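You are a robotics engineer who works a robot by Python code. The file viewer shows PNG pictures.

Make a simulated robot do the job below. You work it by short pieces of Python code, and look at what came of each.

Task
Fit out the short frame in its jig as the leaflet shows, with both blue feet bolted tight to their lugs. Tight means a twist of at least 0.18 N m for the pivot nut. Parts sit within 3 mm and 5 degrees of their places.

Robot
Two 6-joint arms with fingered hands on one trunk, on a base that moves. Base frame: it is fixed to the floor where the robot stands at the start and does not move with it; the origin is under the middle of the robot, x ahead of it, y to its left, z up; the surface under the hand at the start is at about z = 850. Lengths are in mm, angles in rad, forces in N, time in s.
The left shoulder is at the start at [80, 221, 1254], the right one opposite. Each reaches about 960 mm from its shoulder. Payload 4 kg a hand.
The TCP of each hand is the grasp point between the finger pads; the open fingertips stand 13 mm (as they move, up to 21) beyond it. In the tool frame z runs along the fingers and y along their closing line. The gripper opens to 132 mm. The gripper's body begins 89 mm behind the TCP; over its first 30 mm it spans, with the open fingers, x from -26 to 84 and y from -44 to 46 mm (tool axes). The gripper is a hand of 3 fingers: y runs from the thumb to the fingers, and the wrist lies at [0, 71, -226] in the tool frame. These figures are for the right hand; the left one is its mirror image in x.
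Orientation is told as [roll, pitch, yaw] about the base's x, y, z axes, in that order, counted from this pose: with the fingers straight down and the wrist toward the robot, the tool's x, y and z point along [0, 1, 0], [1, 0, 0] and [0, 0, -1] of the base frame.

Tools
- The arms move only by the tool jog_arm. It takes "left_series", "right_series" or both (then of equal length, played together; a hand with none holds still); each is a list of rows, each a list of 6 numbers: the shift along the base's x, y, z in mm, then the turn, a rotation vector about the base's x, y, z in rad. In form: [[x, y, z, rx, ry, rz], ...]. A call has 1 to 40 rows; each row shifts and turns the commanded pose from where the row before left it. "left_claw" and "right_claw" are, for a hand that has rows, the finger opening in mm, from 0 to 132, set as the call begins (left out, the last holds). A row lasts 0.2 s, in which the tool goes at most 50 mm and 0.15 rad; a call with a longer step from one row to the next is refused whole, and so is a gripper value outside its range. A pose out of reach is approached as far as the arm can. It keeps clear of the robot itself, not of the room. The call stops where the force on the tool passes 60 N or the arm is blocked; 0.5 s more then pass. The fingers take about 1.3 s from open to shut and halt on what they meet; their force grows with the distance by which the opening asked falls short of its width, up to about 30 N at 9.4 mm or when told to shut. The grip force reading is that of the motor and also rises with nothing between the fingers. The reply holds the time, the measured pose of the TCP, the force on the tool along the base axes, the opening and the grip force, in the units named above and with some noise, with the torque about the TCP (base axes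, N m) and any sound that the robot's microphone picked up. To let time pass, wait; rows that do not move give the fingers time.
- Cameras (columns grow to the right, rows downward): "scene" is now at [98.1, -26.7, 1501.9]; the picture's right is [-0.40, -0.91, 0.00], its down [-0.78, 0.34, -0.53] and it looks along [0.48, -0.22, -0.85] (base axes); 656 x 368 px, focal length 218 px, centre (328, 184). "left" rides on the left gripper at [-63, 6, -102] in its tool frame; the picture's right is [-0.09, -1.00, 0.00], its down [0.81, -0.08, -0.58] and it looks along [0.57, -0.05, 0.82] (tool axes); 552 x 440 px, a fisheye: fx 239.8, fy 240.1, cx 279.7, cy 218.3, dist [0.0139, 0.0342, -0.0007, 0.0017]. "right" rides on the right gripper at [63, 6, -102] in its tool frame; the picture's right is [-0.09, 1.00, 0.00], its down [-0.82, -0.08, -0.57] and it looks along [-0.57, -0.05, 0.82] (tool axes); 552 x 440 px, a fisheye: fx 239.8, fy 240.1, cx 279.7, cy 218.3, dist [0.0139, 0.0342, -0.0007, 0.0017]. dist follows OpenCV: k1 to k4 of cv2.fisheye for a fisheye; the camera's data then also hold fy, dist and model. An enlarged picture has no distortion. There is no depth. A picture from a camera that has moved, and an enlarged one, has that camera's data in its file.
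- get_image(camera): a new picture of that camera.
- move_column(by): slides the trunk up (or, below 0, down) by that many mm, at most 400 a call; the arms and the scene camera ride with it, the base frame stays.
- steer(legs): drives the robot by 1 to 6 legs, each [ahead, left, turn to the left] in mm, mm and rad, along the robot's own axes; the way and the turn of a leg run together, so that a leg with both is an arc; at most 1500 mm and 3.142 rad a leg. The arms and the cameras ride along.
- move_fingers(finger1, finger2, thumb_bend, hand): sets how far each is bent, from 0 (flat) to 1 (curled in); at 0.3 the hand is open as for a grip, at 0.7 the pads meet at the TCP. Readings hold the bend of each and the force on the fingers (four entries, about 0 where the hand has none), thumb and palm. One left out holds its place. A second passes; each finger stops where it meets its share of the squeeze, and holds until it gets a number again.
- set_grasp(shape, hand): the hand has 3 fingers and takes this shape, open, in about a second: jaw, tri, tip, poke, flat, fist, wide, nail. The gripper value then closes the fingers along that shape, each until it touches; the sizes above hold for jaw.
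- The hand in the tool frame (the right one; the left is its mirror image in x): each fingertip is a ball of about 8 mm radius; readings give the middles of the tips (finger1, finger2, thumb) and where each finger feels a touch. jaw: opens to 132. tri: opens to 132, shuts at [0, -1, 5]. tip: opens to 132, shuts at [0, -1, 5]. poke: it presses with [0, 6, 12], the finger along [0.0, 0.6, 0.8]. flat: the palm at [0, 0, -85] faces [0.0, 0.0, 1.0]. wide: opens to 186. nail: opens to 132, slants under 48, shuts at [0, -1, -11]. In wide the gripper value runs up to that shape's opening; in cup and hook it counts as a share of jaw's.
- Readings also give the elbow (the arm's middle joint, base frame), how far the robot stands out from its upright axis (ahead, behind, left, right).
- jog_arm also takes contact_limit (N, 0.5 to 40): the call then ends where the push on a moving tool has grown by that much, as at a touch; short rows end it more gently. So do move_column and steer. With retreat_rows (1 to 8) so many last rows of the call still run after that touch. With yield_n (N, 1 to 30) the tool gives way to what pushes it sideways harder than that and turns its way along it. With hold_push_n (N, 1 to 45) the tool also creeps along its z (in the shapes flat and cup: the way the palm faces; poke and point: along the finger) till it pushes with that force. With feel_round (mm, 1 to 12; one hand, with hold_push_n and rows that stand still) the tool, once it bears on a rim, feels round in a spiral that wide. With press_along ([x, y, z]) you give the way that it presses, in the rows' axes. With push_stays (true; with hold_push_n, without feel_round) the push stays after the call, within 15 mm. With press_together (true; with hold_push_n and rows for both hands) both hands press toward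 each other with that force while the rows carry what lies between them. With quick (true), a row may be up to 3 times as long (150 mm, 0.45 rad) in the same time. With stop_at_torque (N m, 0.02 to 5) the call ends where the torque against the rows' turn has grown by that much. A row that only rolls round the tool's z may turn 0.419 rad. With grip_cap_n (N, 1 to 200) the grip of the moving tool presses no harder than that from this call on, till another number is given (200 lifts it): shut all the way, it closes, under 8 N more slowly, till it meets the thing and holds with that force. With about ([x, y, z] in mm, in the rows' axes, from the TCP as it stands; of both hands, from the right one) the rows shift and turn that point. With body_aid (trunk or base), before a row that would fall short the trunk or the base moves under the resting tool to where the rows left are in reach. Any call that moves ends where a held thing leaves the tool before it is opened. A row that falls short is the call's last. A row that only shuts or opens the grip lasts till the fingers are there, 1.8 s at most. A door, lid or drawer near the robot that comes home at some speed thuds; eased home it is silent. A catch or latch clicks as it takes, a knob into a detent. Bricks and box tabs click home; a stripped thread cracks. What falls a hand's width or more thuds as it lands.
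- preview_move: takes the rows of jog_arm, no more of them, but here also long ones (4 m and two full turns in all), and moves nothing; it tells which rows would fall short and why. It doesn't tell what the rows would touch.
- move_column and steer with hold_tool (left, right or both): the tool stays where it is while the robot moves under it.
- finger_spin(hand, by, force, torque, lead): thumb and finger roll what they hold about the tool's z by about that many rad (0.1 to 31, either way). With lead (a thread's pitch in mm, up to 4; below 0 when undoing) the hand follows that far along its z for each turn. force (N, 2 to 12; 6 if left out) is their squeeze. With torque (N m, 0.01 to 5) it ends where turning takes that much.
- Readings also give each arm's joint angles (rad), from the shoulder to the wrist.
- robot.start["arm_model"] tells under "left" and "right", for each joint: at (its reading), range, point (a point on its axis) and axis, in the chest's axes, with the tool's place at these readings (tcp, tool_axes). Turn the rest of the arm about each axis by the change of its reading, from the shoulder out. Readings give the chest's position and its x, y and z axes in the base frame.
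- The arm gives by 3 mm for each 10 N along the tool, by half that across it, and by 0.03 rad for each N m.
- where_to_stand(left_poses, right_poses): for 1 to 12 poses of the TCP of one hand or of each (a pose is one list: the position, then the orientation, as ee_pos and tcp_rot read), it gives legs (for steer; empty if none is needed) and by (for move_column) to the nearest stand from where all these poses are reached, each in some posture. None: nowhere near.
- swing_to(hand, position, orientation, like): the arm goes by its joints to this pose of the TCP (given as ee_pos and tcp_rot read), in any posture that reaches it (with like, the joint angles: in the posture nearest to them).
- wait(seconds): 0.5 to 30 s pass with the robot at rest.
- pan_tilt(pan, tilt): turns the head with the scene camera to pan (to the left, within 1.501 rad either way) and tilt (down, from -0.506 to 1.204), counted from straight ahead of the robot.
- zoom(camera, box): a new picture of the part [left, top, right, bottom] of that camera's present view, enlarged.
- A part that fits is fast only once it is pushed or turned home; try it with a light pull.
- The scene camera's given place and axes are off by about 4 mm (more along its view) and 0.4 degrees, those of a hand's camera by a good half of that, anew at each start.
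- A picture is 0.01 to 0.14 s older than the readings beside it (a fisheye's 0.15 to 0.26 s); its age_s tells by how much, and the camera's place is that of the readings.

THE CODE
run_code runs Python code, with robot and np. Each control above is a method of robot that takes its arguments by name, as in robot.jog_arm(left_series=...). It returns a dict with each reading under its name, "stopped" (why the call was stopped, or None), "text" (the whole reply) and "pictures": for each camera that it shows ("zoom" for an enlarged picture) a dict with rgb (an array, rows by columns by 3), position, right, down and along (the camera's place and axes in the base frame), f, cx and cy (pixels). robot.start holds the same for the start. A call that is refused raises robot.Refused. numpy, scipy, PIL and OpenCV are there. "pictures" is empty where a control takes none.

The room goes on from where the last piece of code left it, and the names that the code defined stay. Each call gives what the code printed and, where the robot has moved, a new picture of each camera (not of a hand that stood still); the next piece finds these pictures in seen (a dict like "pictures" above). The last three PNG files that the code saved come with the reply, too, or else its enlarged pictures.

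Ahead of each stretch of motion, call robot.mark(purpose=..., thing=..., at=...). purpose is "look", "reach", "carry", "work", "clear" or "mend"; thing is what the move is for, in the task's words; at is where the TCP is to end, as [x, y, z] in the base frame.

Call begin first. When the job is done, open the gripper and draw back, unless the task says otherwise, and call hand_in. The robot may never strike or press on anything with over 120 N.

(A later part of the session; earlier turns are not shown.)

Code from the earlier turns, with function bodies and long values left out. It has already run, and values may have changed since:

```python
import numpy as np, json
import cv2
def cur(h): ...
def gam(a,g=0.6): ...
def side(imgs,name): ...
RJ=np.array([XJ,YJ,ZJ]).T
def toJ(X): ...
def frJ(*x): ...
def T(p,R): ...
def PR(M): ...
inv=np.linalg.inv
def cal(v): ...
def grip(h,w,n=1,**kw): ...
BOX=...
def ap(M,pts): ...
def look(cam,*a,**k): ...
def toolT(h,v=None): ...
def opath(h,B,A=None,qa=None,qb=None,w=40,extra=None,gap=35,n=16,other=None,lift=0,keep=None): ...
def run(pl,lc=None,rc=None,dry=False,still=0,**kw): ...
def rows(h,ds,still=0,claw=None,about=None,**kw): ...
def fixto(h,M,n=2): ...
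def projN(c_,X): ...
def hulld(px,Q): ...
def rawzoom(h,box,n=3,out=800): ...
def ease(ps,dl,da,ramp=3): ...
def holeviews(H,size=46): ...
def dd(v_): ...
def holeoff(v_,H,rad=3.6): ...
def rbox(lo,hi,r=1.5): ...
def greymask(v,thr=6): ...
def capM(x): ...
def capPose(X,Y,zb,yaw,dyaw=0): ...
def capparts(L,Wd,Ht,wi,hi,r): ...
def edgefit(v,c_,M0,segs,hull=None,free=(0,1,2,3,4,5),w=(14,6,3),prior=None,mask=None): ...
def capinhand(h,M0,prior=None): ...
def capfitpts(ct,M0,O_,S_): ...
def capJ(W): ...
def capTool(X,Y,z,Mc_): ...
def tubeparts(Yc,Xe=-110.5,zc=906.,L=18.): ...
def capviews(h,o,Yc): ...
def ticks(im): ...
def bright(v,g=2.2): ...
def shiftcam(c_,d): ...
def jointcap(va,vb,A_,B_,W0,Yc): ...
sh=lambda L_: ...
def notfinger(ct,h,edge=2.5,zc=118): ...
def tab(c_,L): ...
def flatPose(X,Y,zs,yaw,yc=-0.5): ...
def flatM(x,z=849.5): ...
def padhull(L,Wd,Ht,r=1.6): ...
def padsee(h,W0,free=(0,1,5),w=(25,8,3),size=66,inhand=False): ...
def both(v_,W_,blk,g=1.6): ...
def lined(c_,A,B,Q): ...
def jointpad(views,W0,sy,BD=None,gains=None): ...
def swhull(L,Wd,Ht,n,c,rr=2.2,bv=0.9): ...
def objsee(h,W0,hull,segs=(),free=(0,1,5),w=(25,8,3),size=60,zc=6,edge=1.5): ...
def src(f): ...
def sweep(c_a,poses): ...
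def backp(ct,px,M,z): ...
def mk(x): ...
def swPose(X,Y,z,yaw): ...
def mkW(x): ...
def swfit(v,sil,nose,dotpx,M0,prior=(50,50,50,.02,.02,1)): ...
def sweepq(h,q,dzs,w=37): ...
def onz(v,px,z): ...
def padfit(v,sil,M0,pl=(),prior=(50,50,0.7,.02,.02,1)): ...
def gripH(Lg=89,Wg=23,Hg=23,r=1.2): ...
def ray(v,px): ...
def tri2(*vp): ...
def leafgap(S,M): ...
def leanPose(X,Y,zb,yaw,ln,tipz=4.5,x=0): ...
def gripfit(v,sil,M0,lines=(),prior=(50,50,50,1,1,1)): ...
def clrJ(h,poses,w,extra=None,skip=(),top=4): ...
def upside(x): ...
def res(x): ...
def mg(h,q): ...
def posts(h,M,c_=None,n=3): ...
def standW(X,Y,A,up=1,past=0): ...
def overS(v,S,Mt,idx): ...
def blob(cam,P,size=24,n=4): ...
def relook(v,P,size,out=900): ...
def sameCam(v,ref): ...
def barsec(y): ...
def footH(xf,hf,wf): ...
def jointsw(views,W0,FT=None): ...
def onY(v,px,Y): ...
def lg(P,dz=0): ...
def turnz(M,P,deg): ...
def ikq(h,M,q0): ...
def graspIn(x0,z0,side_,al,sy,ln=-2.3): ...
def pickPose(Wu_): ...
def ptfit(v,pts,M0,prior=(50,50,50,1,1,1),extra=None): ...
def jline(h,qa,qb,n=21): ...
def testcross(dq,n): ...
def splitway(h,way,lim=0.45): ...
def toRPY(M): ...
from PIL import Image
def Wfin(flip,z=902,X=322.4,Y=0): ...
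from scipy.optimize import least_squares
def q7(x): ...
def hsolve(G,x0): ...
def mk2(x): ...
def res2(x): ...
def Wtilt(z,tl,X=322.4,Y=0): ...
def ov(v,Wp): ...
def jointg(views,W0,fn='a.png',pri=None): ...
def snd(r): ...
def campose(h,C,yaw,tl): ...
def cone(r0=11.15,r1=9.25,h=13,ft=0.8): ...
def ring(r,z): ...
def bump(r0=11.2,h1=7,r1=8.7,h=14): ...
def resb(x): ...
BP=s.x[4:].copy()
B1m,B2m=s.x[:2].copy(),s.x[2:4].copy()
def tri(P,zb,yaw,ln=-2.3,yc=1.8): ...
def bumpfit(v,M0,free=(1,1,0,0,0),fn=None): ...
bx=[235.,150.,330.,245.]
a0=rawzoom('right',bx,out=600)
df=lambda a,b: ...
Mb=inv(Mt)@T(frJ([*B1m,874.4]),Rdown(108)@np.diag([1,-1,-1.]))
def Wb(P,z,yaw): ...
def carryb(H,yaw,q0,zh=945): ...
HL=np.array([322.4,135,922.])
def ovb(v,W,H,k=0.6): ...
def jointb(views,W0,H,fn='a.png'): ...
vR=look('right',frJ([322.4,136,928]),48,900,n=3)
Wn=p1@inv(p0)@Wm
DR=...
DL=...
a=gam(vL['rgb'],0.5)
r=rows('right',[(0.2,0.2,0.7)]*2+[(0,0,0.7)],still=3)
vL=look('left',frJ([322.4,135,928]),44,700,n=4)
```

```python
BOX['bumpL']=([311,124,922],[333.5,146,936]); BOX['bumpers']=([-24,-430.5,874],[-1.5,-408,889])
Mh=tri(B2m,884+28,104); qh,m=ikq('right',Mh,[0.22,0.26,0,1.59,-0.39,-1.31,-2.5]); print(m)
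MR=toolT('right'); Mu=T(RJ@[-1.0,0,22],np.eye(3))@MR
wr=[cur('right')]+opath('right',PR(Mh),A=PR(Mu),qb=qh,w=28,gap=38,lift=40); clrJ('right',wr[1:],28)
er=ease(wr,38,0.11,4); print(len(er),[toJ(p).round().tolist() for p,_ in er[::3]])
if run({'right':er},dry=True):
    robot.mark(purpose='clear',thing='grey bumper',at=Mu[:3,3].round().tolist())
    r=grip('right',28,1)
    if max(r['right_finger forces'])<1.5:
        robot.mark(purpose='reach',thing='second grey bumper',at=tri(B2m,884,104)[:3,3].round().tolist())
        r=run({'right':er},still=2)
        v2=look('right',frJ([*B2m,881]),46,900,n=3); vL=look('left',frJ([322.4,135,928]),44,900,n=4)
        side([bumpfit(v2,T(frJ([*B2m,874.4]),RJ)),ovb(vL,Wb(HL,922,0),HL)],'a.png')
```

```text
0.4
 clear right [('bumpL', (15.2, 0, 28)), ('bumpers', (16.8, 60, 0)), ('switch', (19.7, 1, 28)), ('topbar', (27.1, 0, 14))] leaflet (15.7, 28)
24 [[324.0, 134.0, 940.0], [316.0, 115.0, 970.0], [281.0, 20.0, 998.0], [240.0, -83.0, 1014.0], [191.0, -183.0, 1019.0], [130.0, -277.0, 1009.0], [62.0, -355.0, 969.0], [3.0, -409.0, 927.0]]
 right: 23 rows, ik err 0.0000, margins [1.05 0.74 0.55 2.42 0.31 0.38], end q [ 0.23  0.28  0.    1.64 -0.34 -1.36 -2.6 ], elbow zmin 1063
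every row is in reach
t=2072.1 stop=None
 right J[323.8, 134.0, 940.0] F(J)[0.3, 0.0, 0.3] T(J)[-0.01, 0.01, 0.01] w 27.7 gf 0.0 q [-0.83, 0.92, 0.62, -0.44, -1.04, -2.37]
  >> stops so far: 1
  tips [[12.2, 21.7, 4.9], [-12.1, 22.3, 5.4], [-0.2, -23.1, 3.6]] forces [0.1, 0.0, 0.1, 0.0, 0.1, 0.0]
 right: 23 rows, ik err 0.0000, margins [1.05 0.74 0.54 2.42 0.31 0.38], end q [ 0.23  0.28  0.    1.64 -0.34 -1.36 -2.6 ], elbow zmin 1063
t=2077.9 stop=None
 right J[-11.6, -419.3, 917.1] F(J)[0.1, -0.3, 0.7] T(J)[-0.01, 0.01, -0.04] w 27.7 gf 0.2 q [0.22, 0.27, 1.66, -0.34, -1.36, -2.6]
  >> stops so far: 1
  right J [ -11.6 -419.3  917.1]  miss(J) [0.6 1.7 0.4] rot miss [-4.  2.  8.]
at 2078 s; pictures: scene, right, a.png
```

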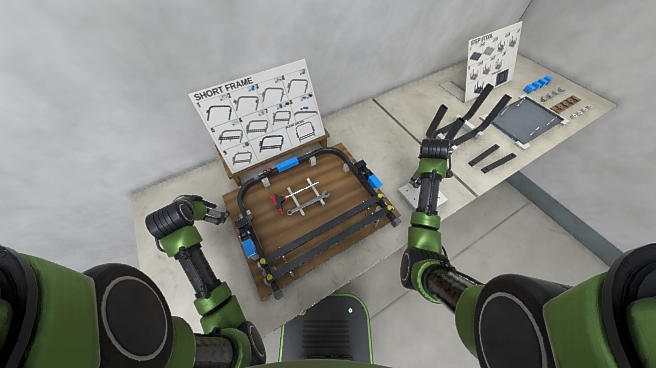

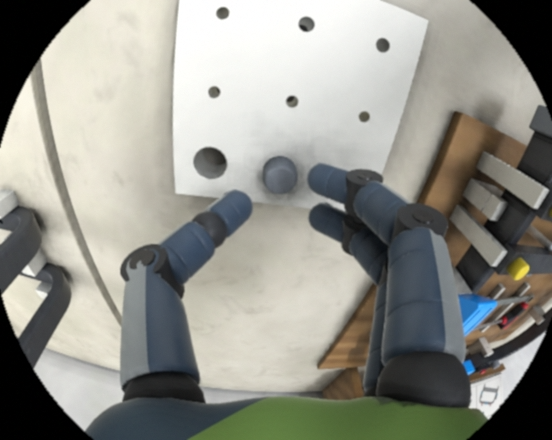

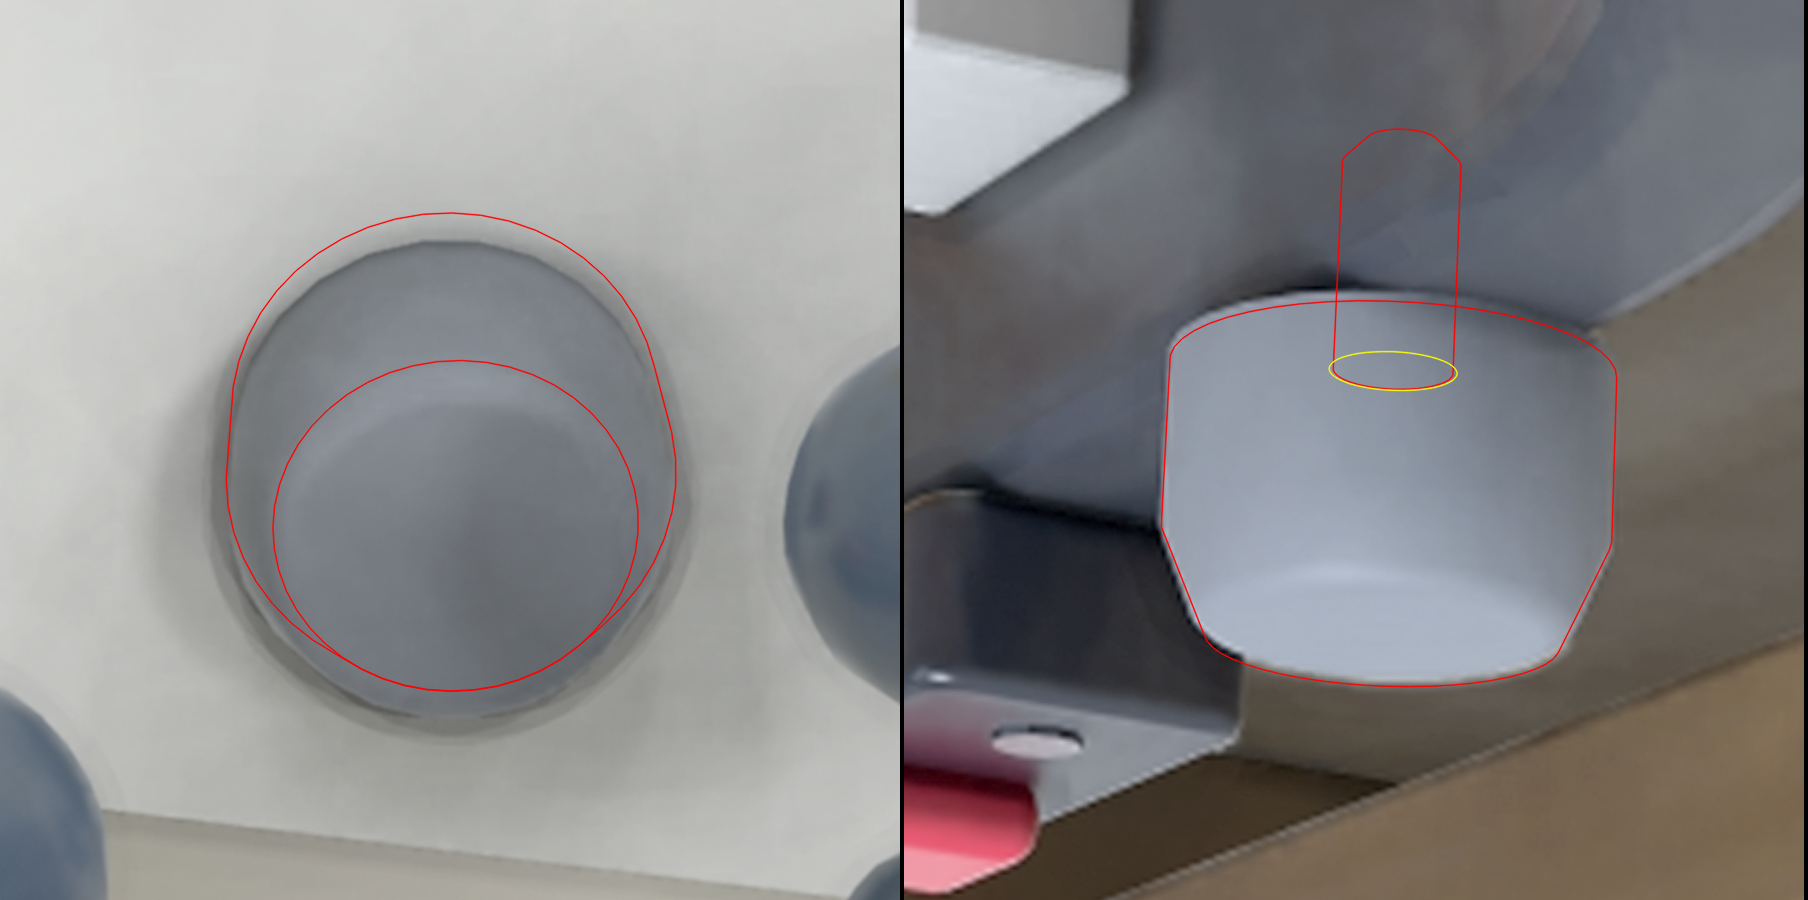

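```python
c2=cal(v2); sil=[(445,240),(370,255),(300,298),(250,360),(229,440),(228,520),(245,590),(300,670),(370,707),(445,718),(530,702),(610,650),(660,570),(672,500),(660,400),(620,320),(540,260)]
s=least_squares(lambda x:hulld(projN(c2,ap(T(frJ([*x,874.4]),RJ),bump(*BP))),np.array(sil,float)),B2m,loss='soft_l1',f_scale=2); B2m=s.x.copy(); print(B2m.round(2))
Mg=tri(B2m,886.0,104); e,rv=fixto('right',Mg); dz=e[2]+2.5; e=e+[-0.5,-0.4,0]
robot.mark(purpose='reach',thing='second grey bumper',at=Mg[:3,3].round().tolist())
r=rows('right',[(e[0]*0.5,e[1]*0.5,dz*0.2,*(rv/2)),(e[0]*0.5,e[1]*0.5,dz*0.3,*(rv/2)),(0,0,dz*0.3),(0,0,dz*0.2)],still=2)
v1=look('right',frJ([*B2m,881]),60,900,n=3); Mt=toolT('right',v1); print('axis in tool',ap(inv(Mt),[frJ([*B2m,882.4])])[0].round(2))
Image.fromarray(bumpfit(v1,T(frJ([*B2m,874.4]),RJ))).save('a.png')
```

```text
[ -11.19 -418.92]
  to go [  0.9  -1.3 -26.6] [ 4. -2. -7.]
t=2079.2 stop=None
 right J[-11.8, -421.4, 892.4] F(J)[-0.1, -0.6, 0.1] T(J)[-0.03, 0.04, 0.02] w 27.7 gf 0.1 q [0.23, 0.26, 1.6, -0.34, -1.31, -2.58]
  >> stops so far: 1
axis in tool [-1.2   1.68 10.37]
at 2079 s; pictures: scene, right, a.png
```

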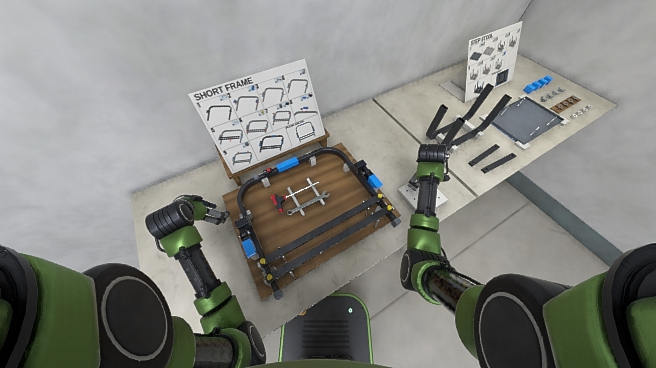

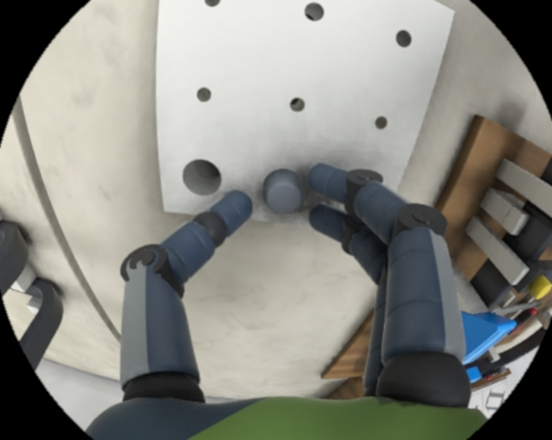

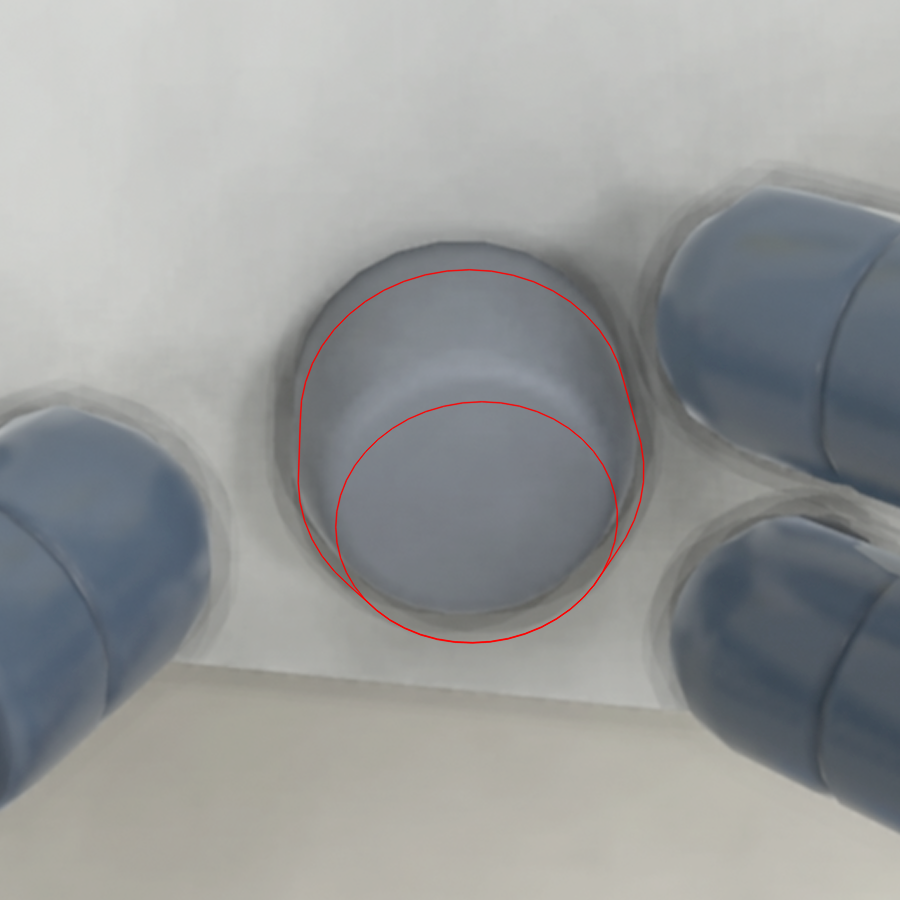

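```python
d=RJ.T@Mt[:3,:3]@np.array([1.5,-0.5,0])
r=rows('right',[(d[0]/2,d[1]/2,-0.3)]*2+[(0,0,-0.5)],still=4,hold_push_n=3); print(r.get('right_touch'))
b0=rawzoom('right',bx,out=600)
r=grip('right',0,3,grip_cap_n=6,hold_push_n=3); print(r.get('right_touch'))
b1=rawzoom('right',bx,out=600); side([gam(b0,0.8),gam(b1,0.8),gam(a0,0.8)],'a.png')
```

```text
t=2080.9 stop=None
 right J[-13.0, -422.3, 890.2] F(J)[-0.4, 0.9, 4.2] T(J)[-0.13, -0.02, 0.0] w 26.9 gf 0.1 q [0.23, 0.26, 1.6, -0.35, -1.29, -2.57]
  >> stops so far: 1
[None, None, [0.4, -23.1, 15.5]]
t=2082.2 stop=None
 right J[-13.2, -421.8, 889.8] F(J)[-0.4, -0.4, 1.9] T(J)[-0.05, -0.03, -0.02] w 13.5 gf 6.3 q [0.23, 0.26, 1.6, -0.34, -1.3, -2.58]
  >> stops so far: 1
  tips [[12.0, 13.7, 5.4], [-12.3, 14.0, 5.1], [-0.3, -16.3, 4.2]] forces [2.9, 2.9, 0.1, 0.0, 6.8, 0.0]
[[6.5, 9.9, 6.0], [-7.7, 9.4, 6.0], [0.3, -10.9, 7.6]]
at 2082 s; pictures: scene, right, a.png
```

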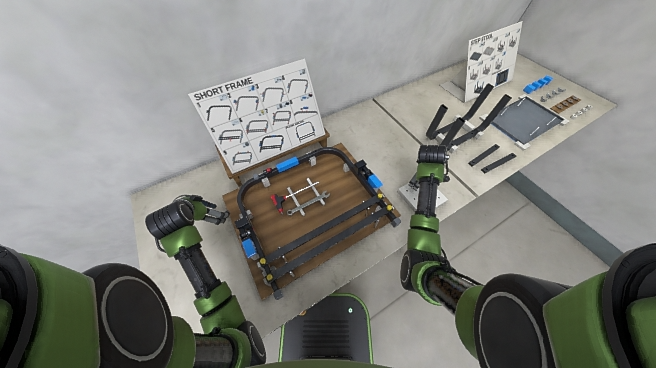

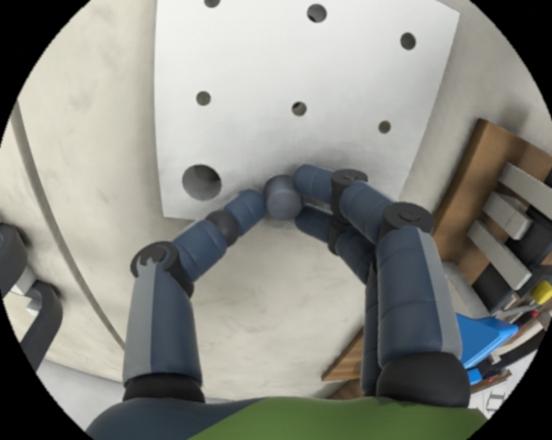

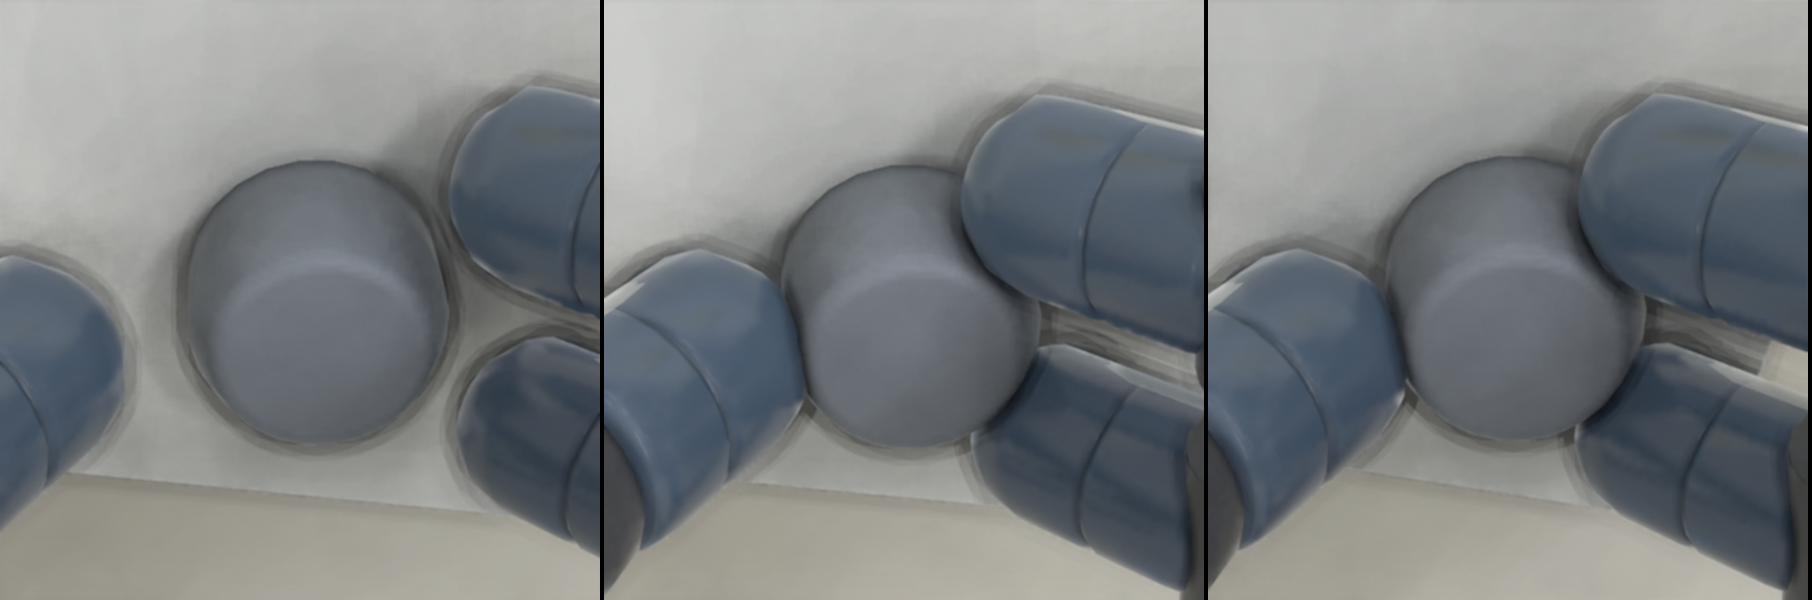

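```python
Mb[0,3]-=0.7; HR=np.array([322.4,-135,922.])
bS=np.array([np.r_[ap(Mb,[[0,0,z]])[0],r_] for z,r_ in((5,12),(-9,3.5))])
robot.mark(purpose='carry',thing='second grey bumper',at=frJ([323,-134,937]).round().tolist())
Mh=Wb((322.4,-134),951,142)@inv(Mb); qh,m=ikq('right',Mh,[-0.45,0.85,0,0.74,-0.46,-1.1,-2.33]); print('margin',m)
Mu=T([0,0,18],np.eye(3))@toolT('right')
w=opath('right',PR(Mh),A=PR(Mu),qb=qh,w=14,extra=bS,gap=32,lift=45); clrJ('right',w,14,bS,skip=('bumpers',))
p_,R_=cur('right'); e0=[(p_+[0,0,z],R_) for z in(0,2,5,9,13.5)]
e=e0+ease(w,28,0.09,4); print(len(e),[toJ(p).round().tolist() for p,_ in e[::2]])
r=run({'right':e},still=3); print(r['right_touch'],r['right_finger forces'])
vR=look('right',frJ([322.4,-134,943]),48,900,n=4); vL=look('left',frJ([322.4,-134,940]),64,900,n=6); vS=look('scene',frJ([322.4,-134,938]),90,900,n=6); p0=toolT('right',vR); Wn=p0@Mb
print(toJ(Wn[:3,3]).round(2))
side([gam(vR['rgb'],0.6),gam(vL['rgb'],0.55)],'a.png'); side([ovb(vL,Wn,HR),ovb(vS,Wn,HR)],'b.png')
```

```text
margin 0.5
 clear right [('plate', (6.0, 0, 54)), ('topbar', (15.1, 60, 54)), ('table', (29.4, 0, 54)), ('padR', (29.9, 30, 14))] leaflet (25.2, 28)
27 [[-13.0, -422.0, 890.0], [-13.0, -422.0, 895.0], [-13.0, -422.0, 903.0], [-8.0, -420.0, 911.0], [14.0, -411.0, 924.0], [55.0, -391.0, 945.0], [100.0, -366.0, 964.0], [144.0, -336.0, 978.0], [187.0, -303.0, 989.0], [226.0, -264.0, 995.0], [262.0, -222.0, 994.0], [295.0, -178.0, 986.0], [315.0, -148.0, 973.0], [324.0, -136.0, 966.0]]
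 right: 26 rows, ik err 0.0000, margins [1.43 0.73 0.8  2.48 0.56 0.39], end q [-0.44  0.85  0.    0.83 -0.38 -1.13 -2.5 ], elbow zmin 1061
t=2088.8 stop=None
 right J[324.2, -135.9, 963.9] F(J)[0.2, -0.6, -0.4] T(J)[-0.03, -0.0, 0.0] w 13.4 gf 5.6 q [-0.44, 0.83, 0.87, -0.37, -1.15, -2.52]
  >> stops so far: 1
  right J [ 324.2 -135.9  963.9]  miss(J) [ 0.5 -0.2 -2.2] rot miss [-1.  2.  1.]
[[7.2, 9.9, 6.6], [-8.0, 9.3, 7.0], [0.1, -9.0, 6.4]] [2.7, 2.8, 0.0, 0.0, 5.3, 0.0]
[ 323.4  -133.86  949.5 ]
at 2089 s; pictures: scene, right, a.png, b.png
```

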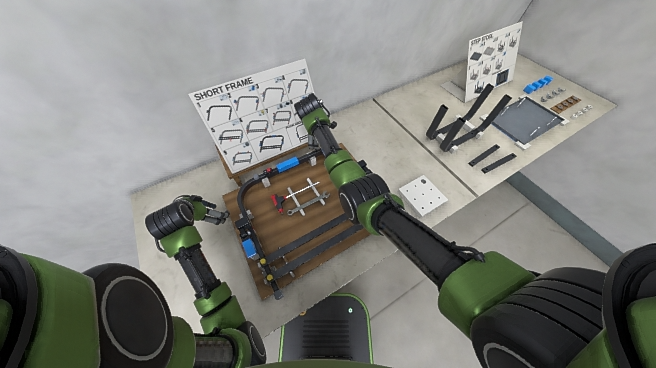

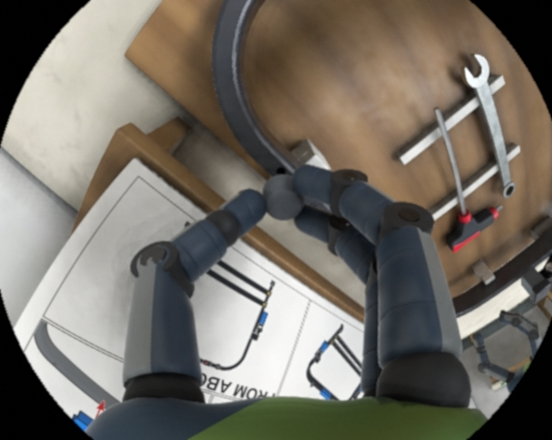

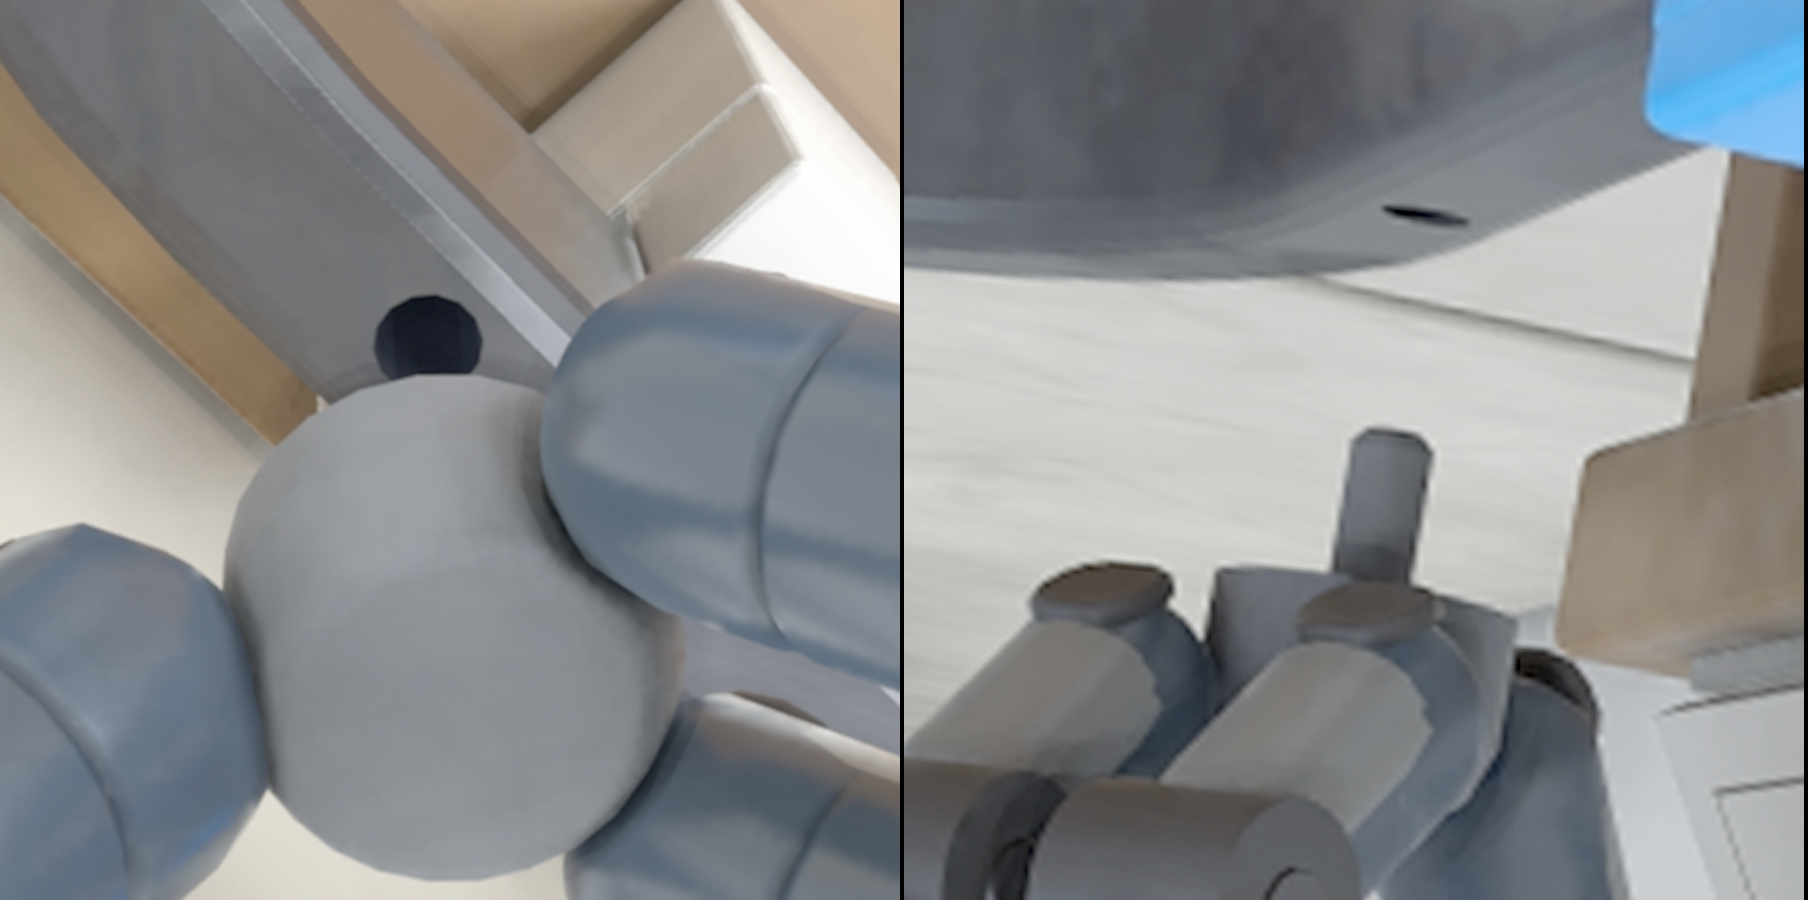

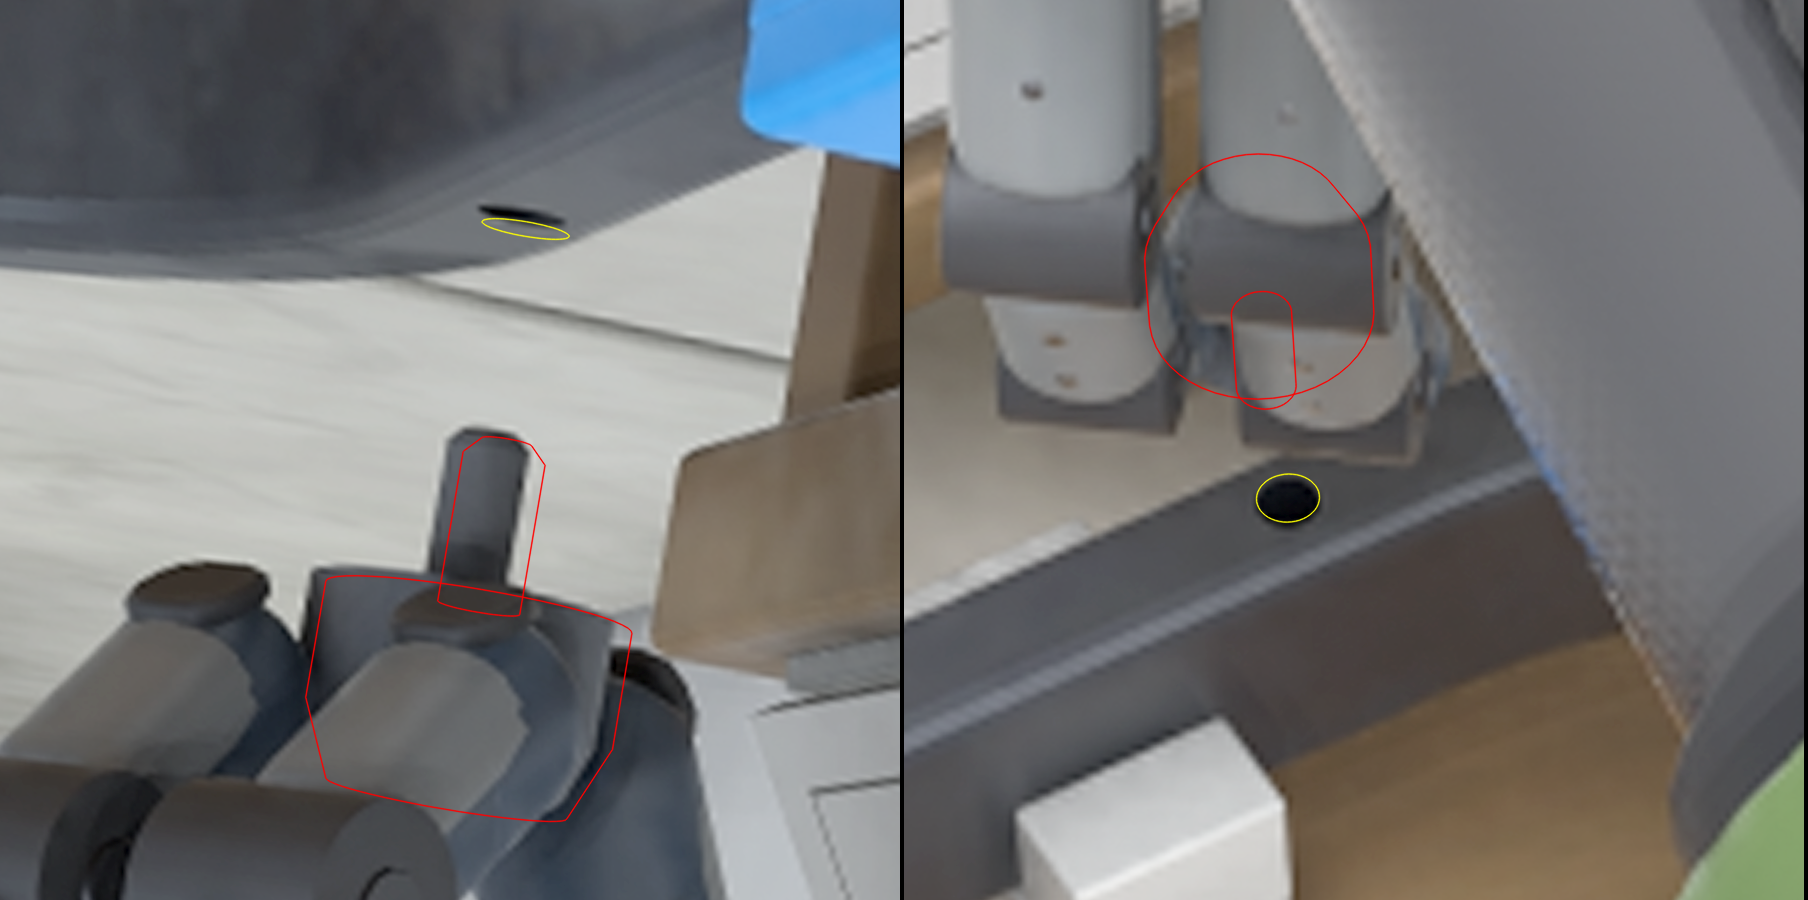

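```python
DR=dict(sil=[(450,374),(390,380),(335,401),(280,443),(240,500),(225,560),(520,385),(683,640),(678,700),(320,835),(370,865),(445,880),(510,871)],hole=[(428,295),(398,304),(378,328),(374,348),(386,372),(456,302),(477,322),(482,345),(472,370)])
DL=dict(sil=[(311,580),(304,625),(611,625),(604,690),(340,567),(410,571),(570,604)],stem=[(445,455),(437,510),(430,560),(529,465),(520,520),(511,572),(488,428),(466,430),(510,433)],hole=[(477,208),(566,223),(521,207),(521,223),(500,205),(543,225)])
Wm,tip=jointb([(vR,DR),(vL,DL)],Wn,HR)
# a fixed landmark for the right camera: the cradle's top corner
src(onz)
vR0=vR
```

```text
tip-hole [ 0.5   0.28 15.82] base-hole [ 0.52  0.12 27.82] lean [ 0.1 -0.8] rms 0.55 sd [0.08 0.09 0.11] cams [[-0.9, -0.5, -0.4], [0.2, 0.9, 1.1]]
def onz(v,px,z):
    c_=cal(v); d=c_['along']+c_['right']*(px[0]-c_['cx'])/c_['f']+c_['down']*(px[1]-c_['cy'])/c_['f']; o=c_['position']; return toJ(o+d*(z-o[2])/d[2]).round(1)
at 2089 s; pictures: a.png
```

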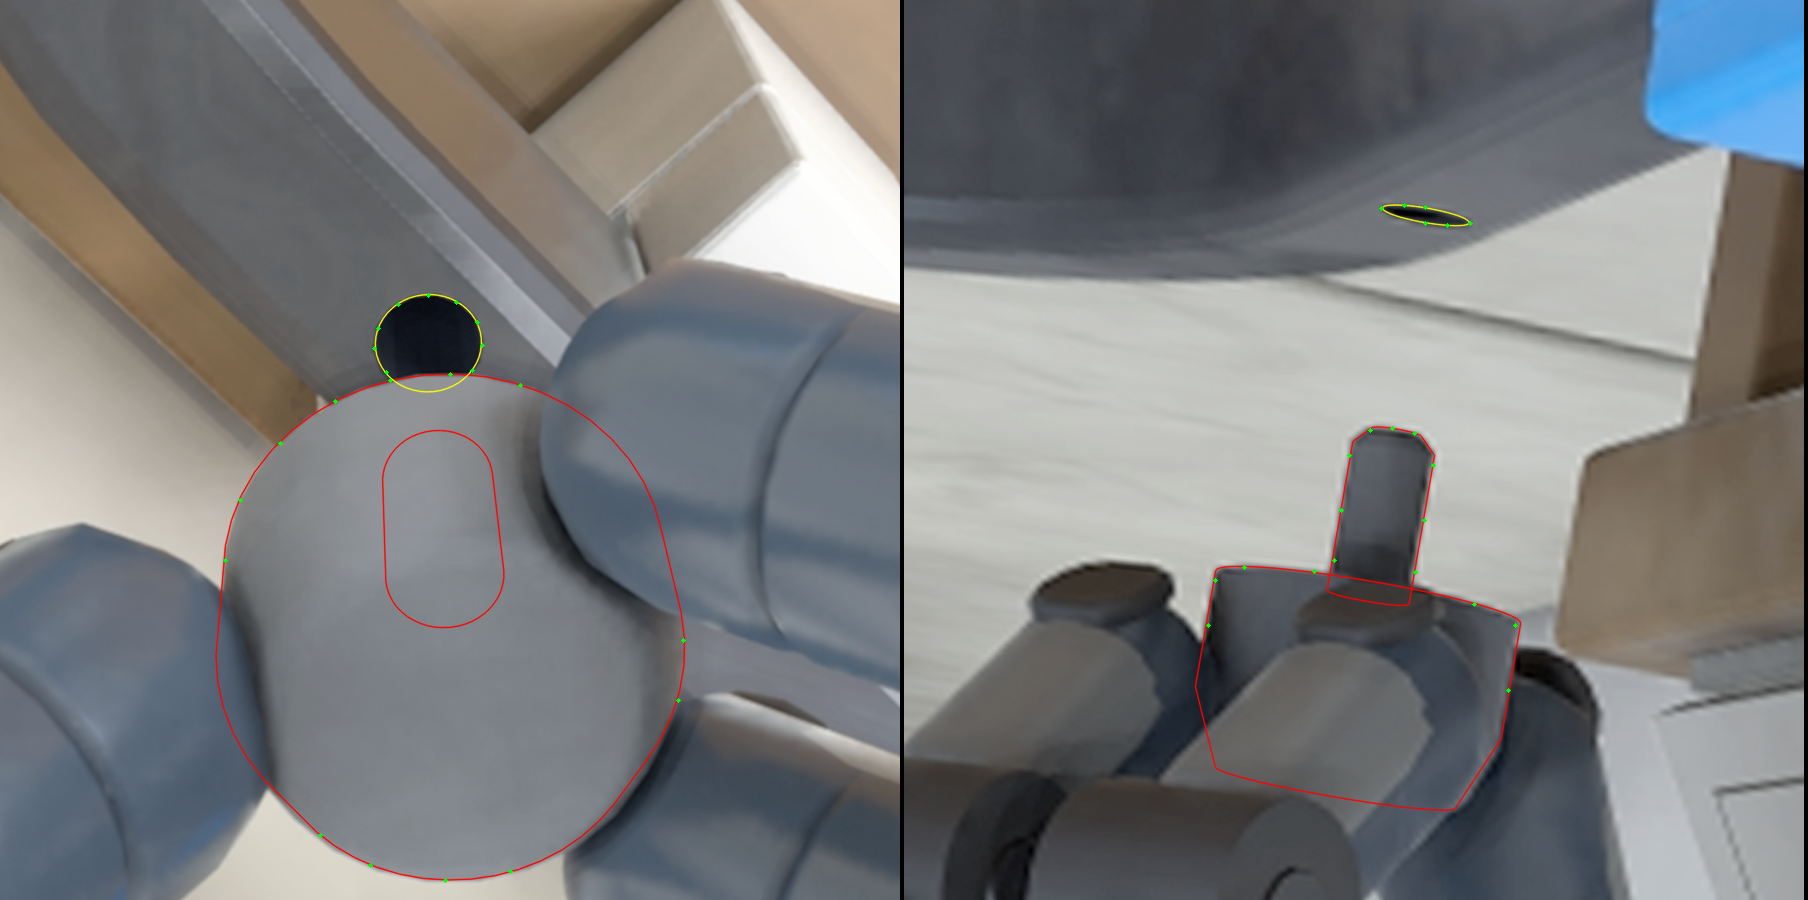

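```python
def onz2(v,px,z):
    c_=cal(v); d=c_['along']+c_['right']*(px[0]-c_['cx'])/c_['f']+c_['down']*(px[1]-c_['cy'])/c_['f']; o=c_['position']; return toJ(o+d*(z-o[2])/d[2])
LM=onz2(vR0,(800,160),910); print(LM.round(2))
robot.mark(purpose='carry',thing='second grey bumper into the right hole of the top bar',at=np.round(cur('right')[0]+RJ@[-0.5,-0.3,-27.8]).tolist())
r=rows('right',[(-0.2,-0.1,-2.5),(-0.1,0,-4),(0,0,-4),(0,0,-2.5),(0,0,-1.2)],still=2)
vR=look('right',frJ([322.4,-134,933]),56,900,n=3); vL=look('left',frJ([322.4,-134,930]),44,900,n=6); p1=toolT('right',vR); Wn=p1@inv(p0)@Wm
print('tip-hole by kinematics',(toJ(ap(Wn,[[0,0,-12.]])[0])-HR).round(2))
o_=np.array([0.9,0.5,0.4]); a=ovb(vR,T(RJ@o_,np.eye(3))@Wn,HR+o_); u=projN(cal(vR),[frJ(LM)])[0]; print(u.round(1)); cv2.drawMarker(a,tuple(np.round(u).astype(int).tolist()),(255,0,0),cv2.MARKER_CROSS,14,1)
side([a,gam(vL['rgb'],0.5)],'a.png')
```

```text
[ 301.19 -123.14  910.  ]
t=2090.2 stop=None
 right J[324.0, -135.0, 950.3] F(J)[0.2, -0.3, 0.3] T(J)[0.03, 0.02, 0.0] w 13.4 gf 6.4 q [-0.44, 0.83, 0.83, -0.38, -1.11, -2.5]
  >> stops so far: 1
tip-hole by kinematics [-0.09  0.34  1.86]
[764.4 210.7]
at 2090 s; pictures: scene, right, a.png
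```

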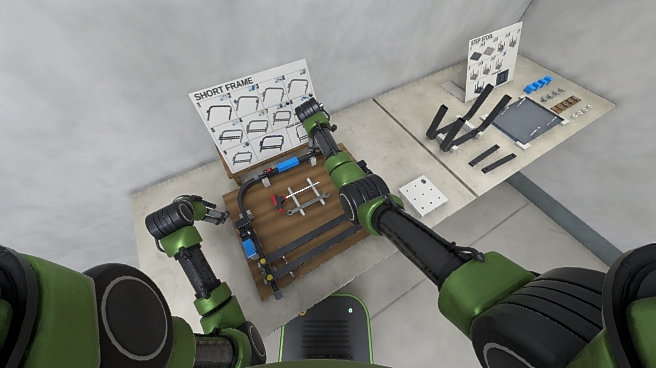

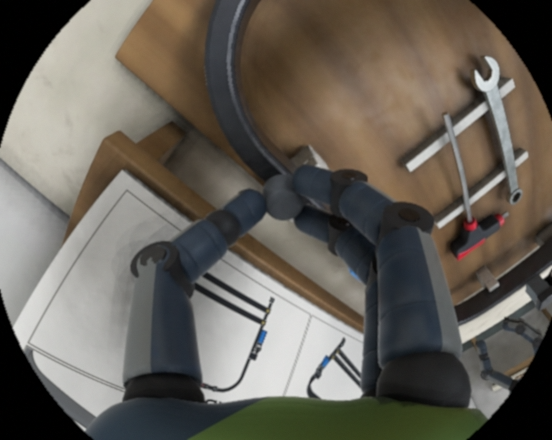

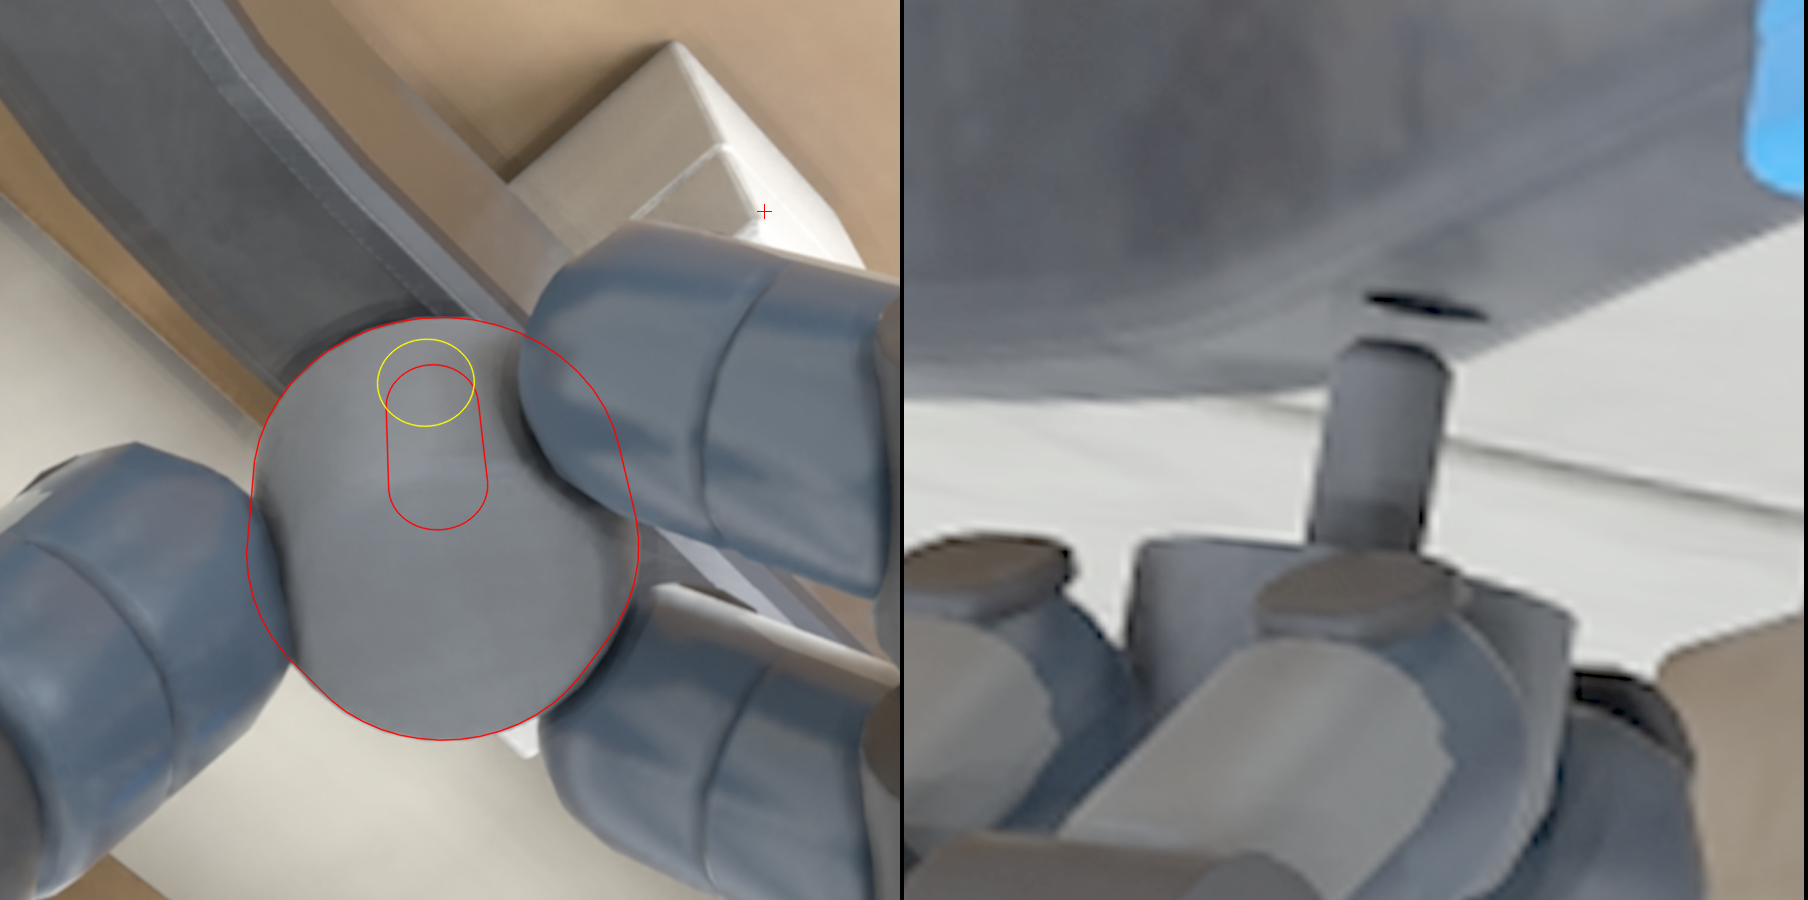

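```python
robot.mark(purpose='work',thing='second grey bumper (push into its hole)',at=np.round(cur('right')[0]+RJ@[1.1,0.25,-14]).tolist())
r=rows('right',[(1.0,0.25,-0.3),(0,0,-0.5)]+[(0,0,-1.0)]*16,contact_limit=3.5); print(snd(r),r['right_touch'],r['right_finger forces'])
vR=look('right',frJ([322.4,-134,930]),56,900,n=3); vL=look('left',frJ([322.4,-134,928]),44,900,n=6); p1=toolT('right',vR); Wn=p1@inv(p0)@Wm
print('base-hole by kinematics',(toJ(Wn[:3,3])-HR).round(2))
a=ovb(vR,T(RJ@o_,np.eye(3))@Wn,HR+o_); u=projN(cal(vR),[frJ(LM)])[0]; print(u.round(1)); cv2.drawMarker(a,tuple(np.round(u).astype(int).tolist()),(255,0,0),cv2.MARKER_CROSS,14,1)
side([a,gam(vL['rgb'],0.5)],'a.png')
```

```text
t=2094.5 stop=stopped in row 18 (right hand): the force on the tool changed by as much as was asked; the commanded pose now lies on the row's line, as far along as the tool got
 right J[325.0, -134.4, 937.6] F(J)[-1.7, 0.2, 1.1] T(J)[0.02, 0.0, -0.02] w 13.5 gf 6.3 q [-0.44, 0.84, 0.78, -0.39, -1.07, -2.48]
  >> heard: snap | stops so far: 1 | stopped in row 18 (right hand): the force on the tool changed by as much as was asked; the commanded pose now lies on the row's line, as far along as the tool got
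['heard: snap'] [[6.6, 10.6, 7.8], [-8.5, 8.8, 7.5], [-0.1, -8.8, 6.0]] [3.5, 3.5, 0.0, 0.0, 5.2, 0.0]
base-hole by kinematics [1.05 0.95 0.72]
[768.7 223.2]
at 2094 s; pictures: scene, right, a.png
```

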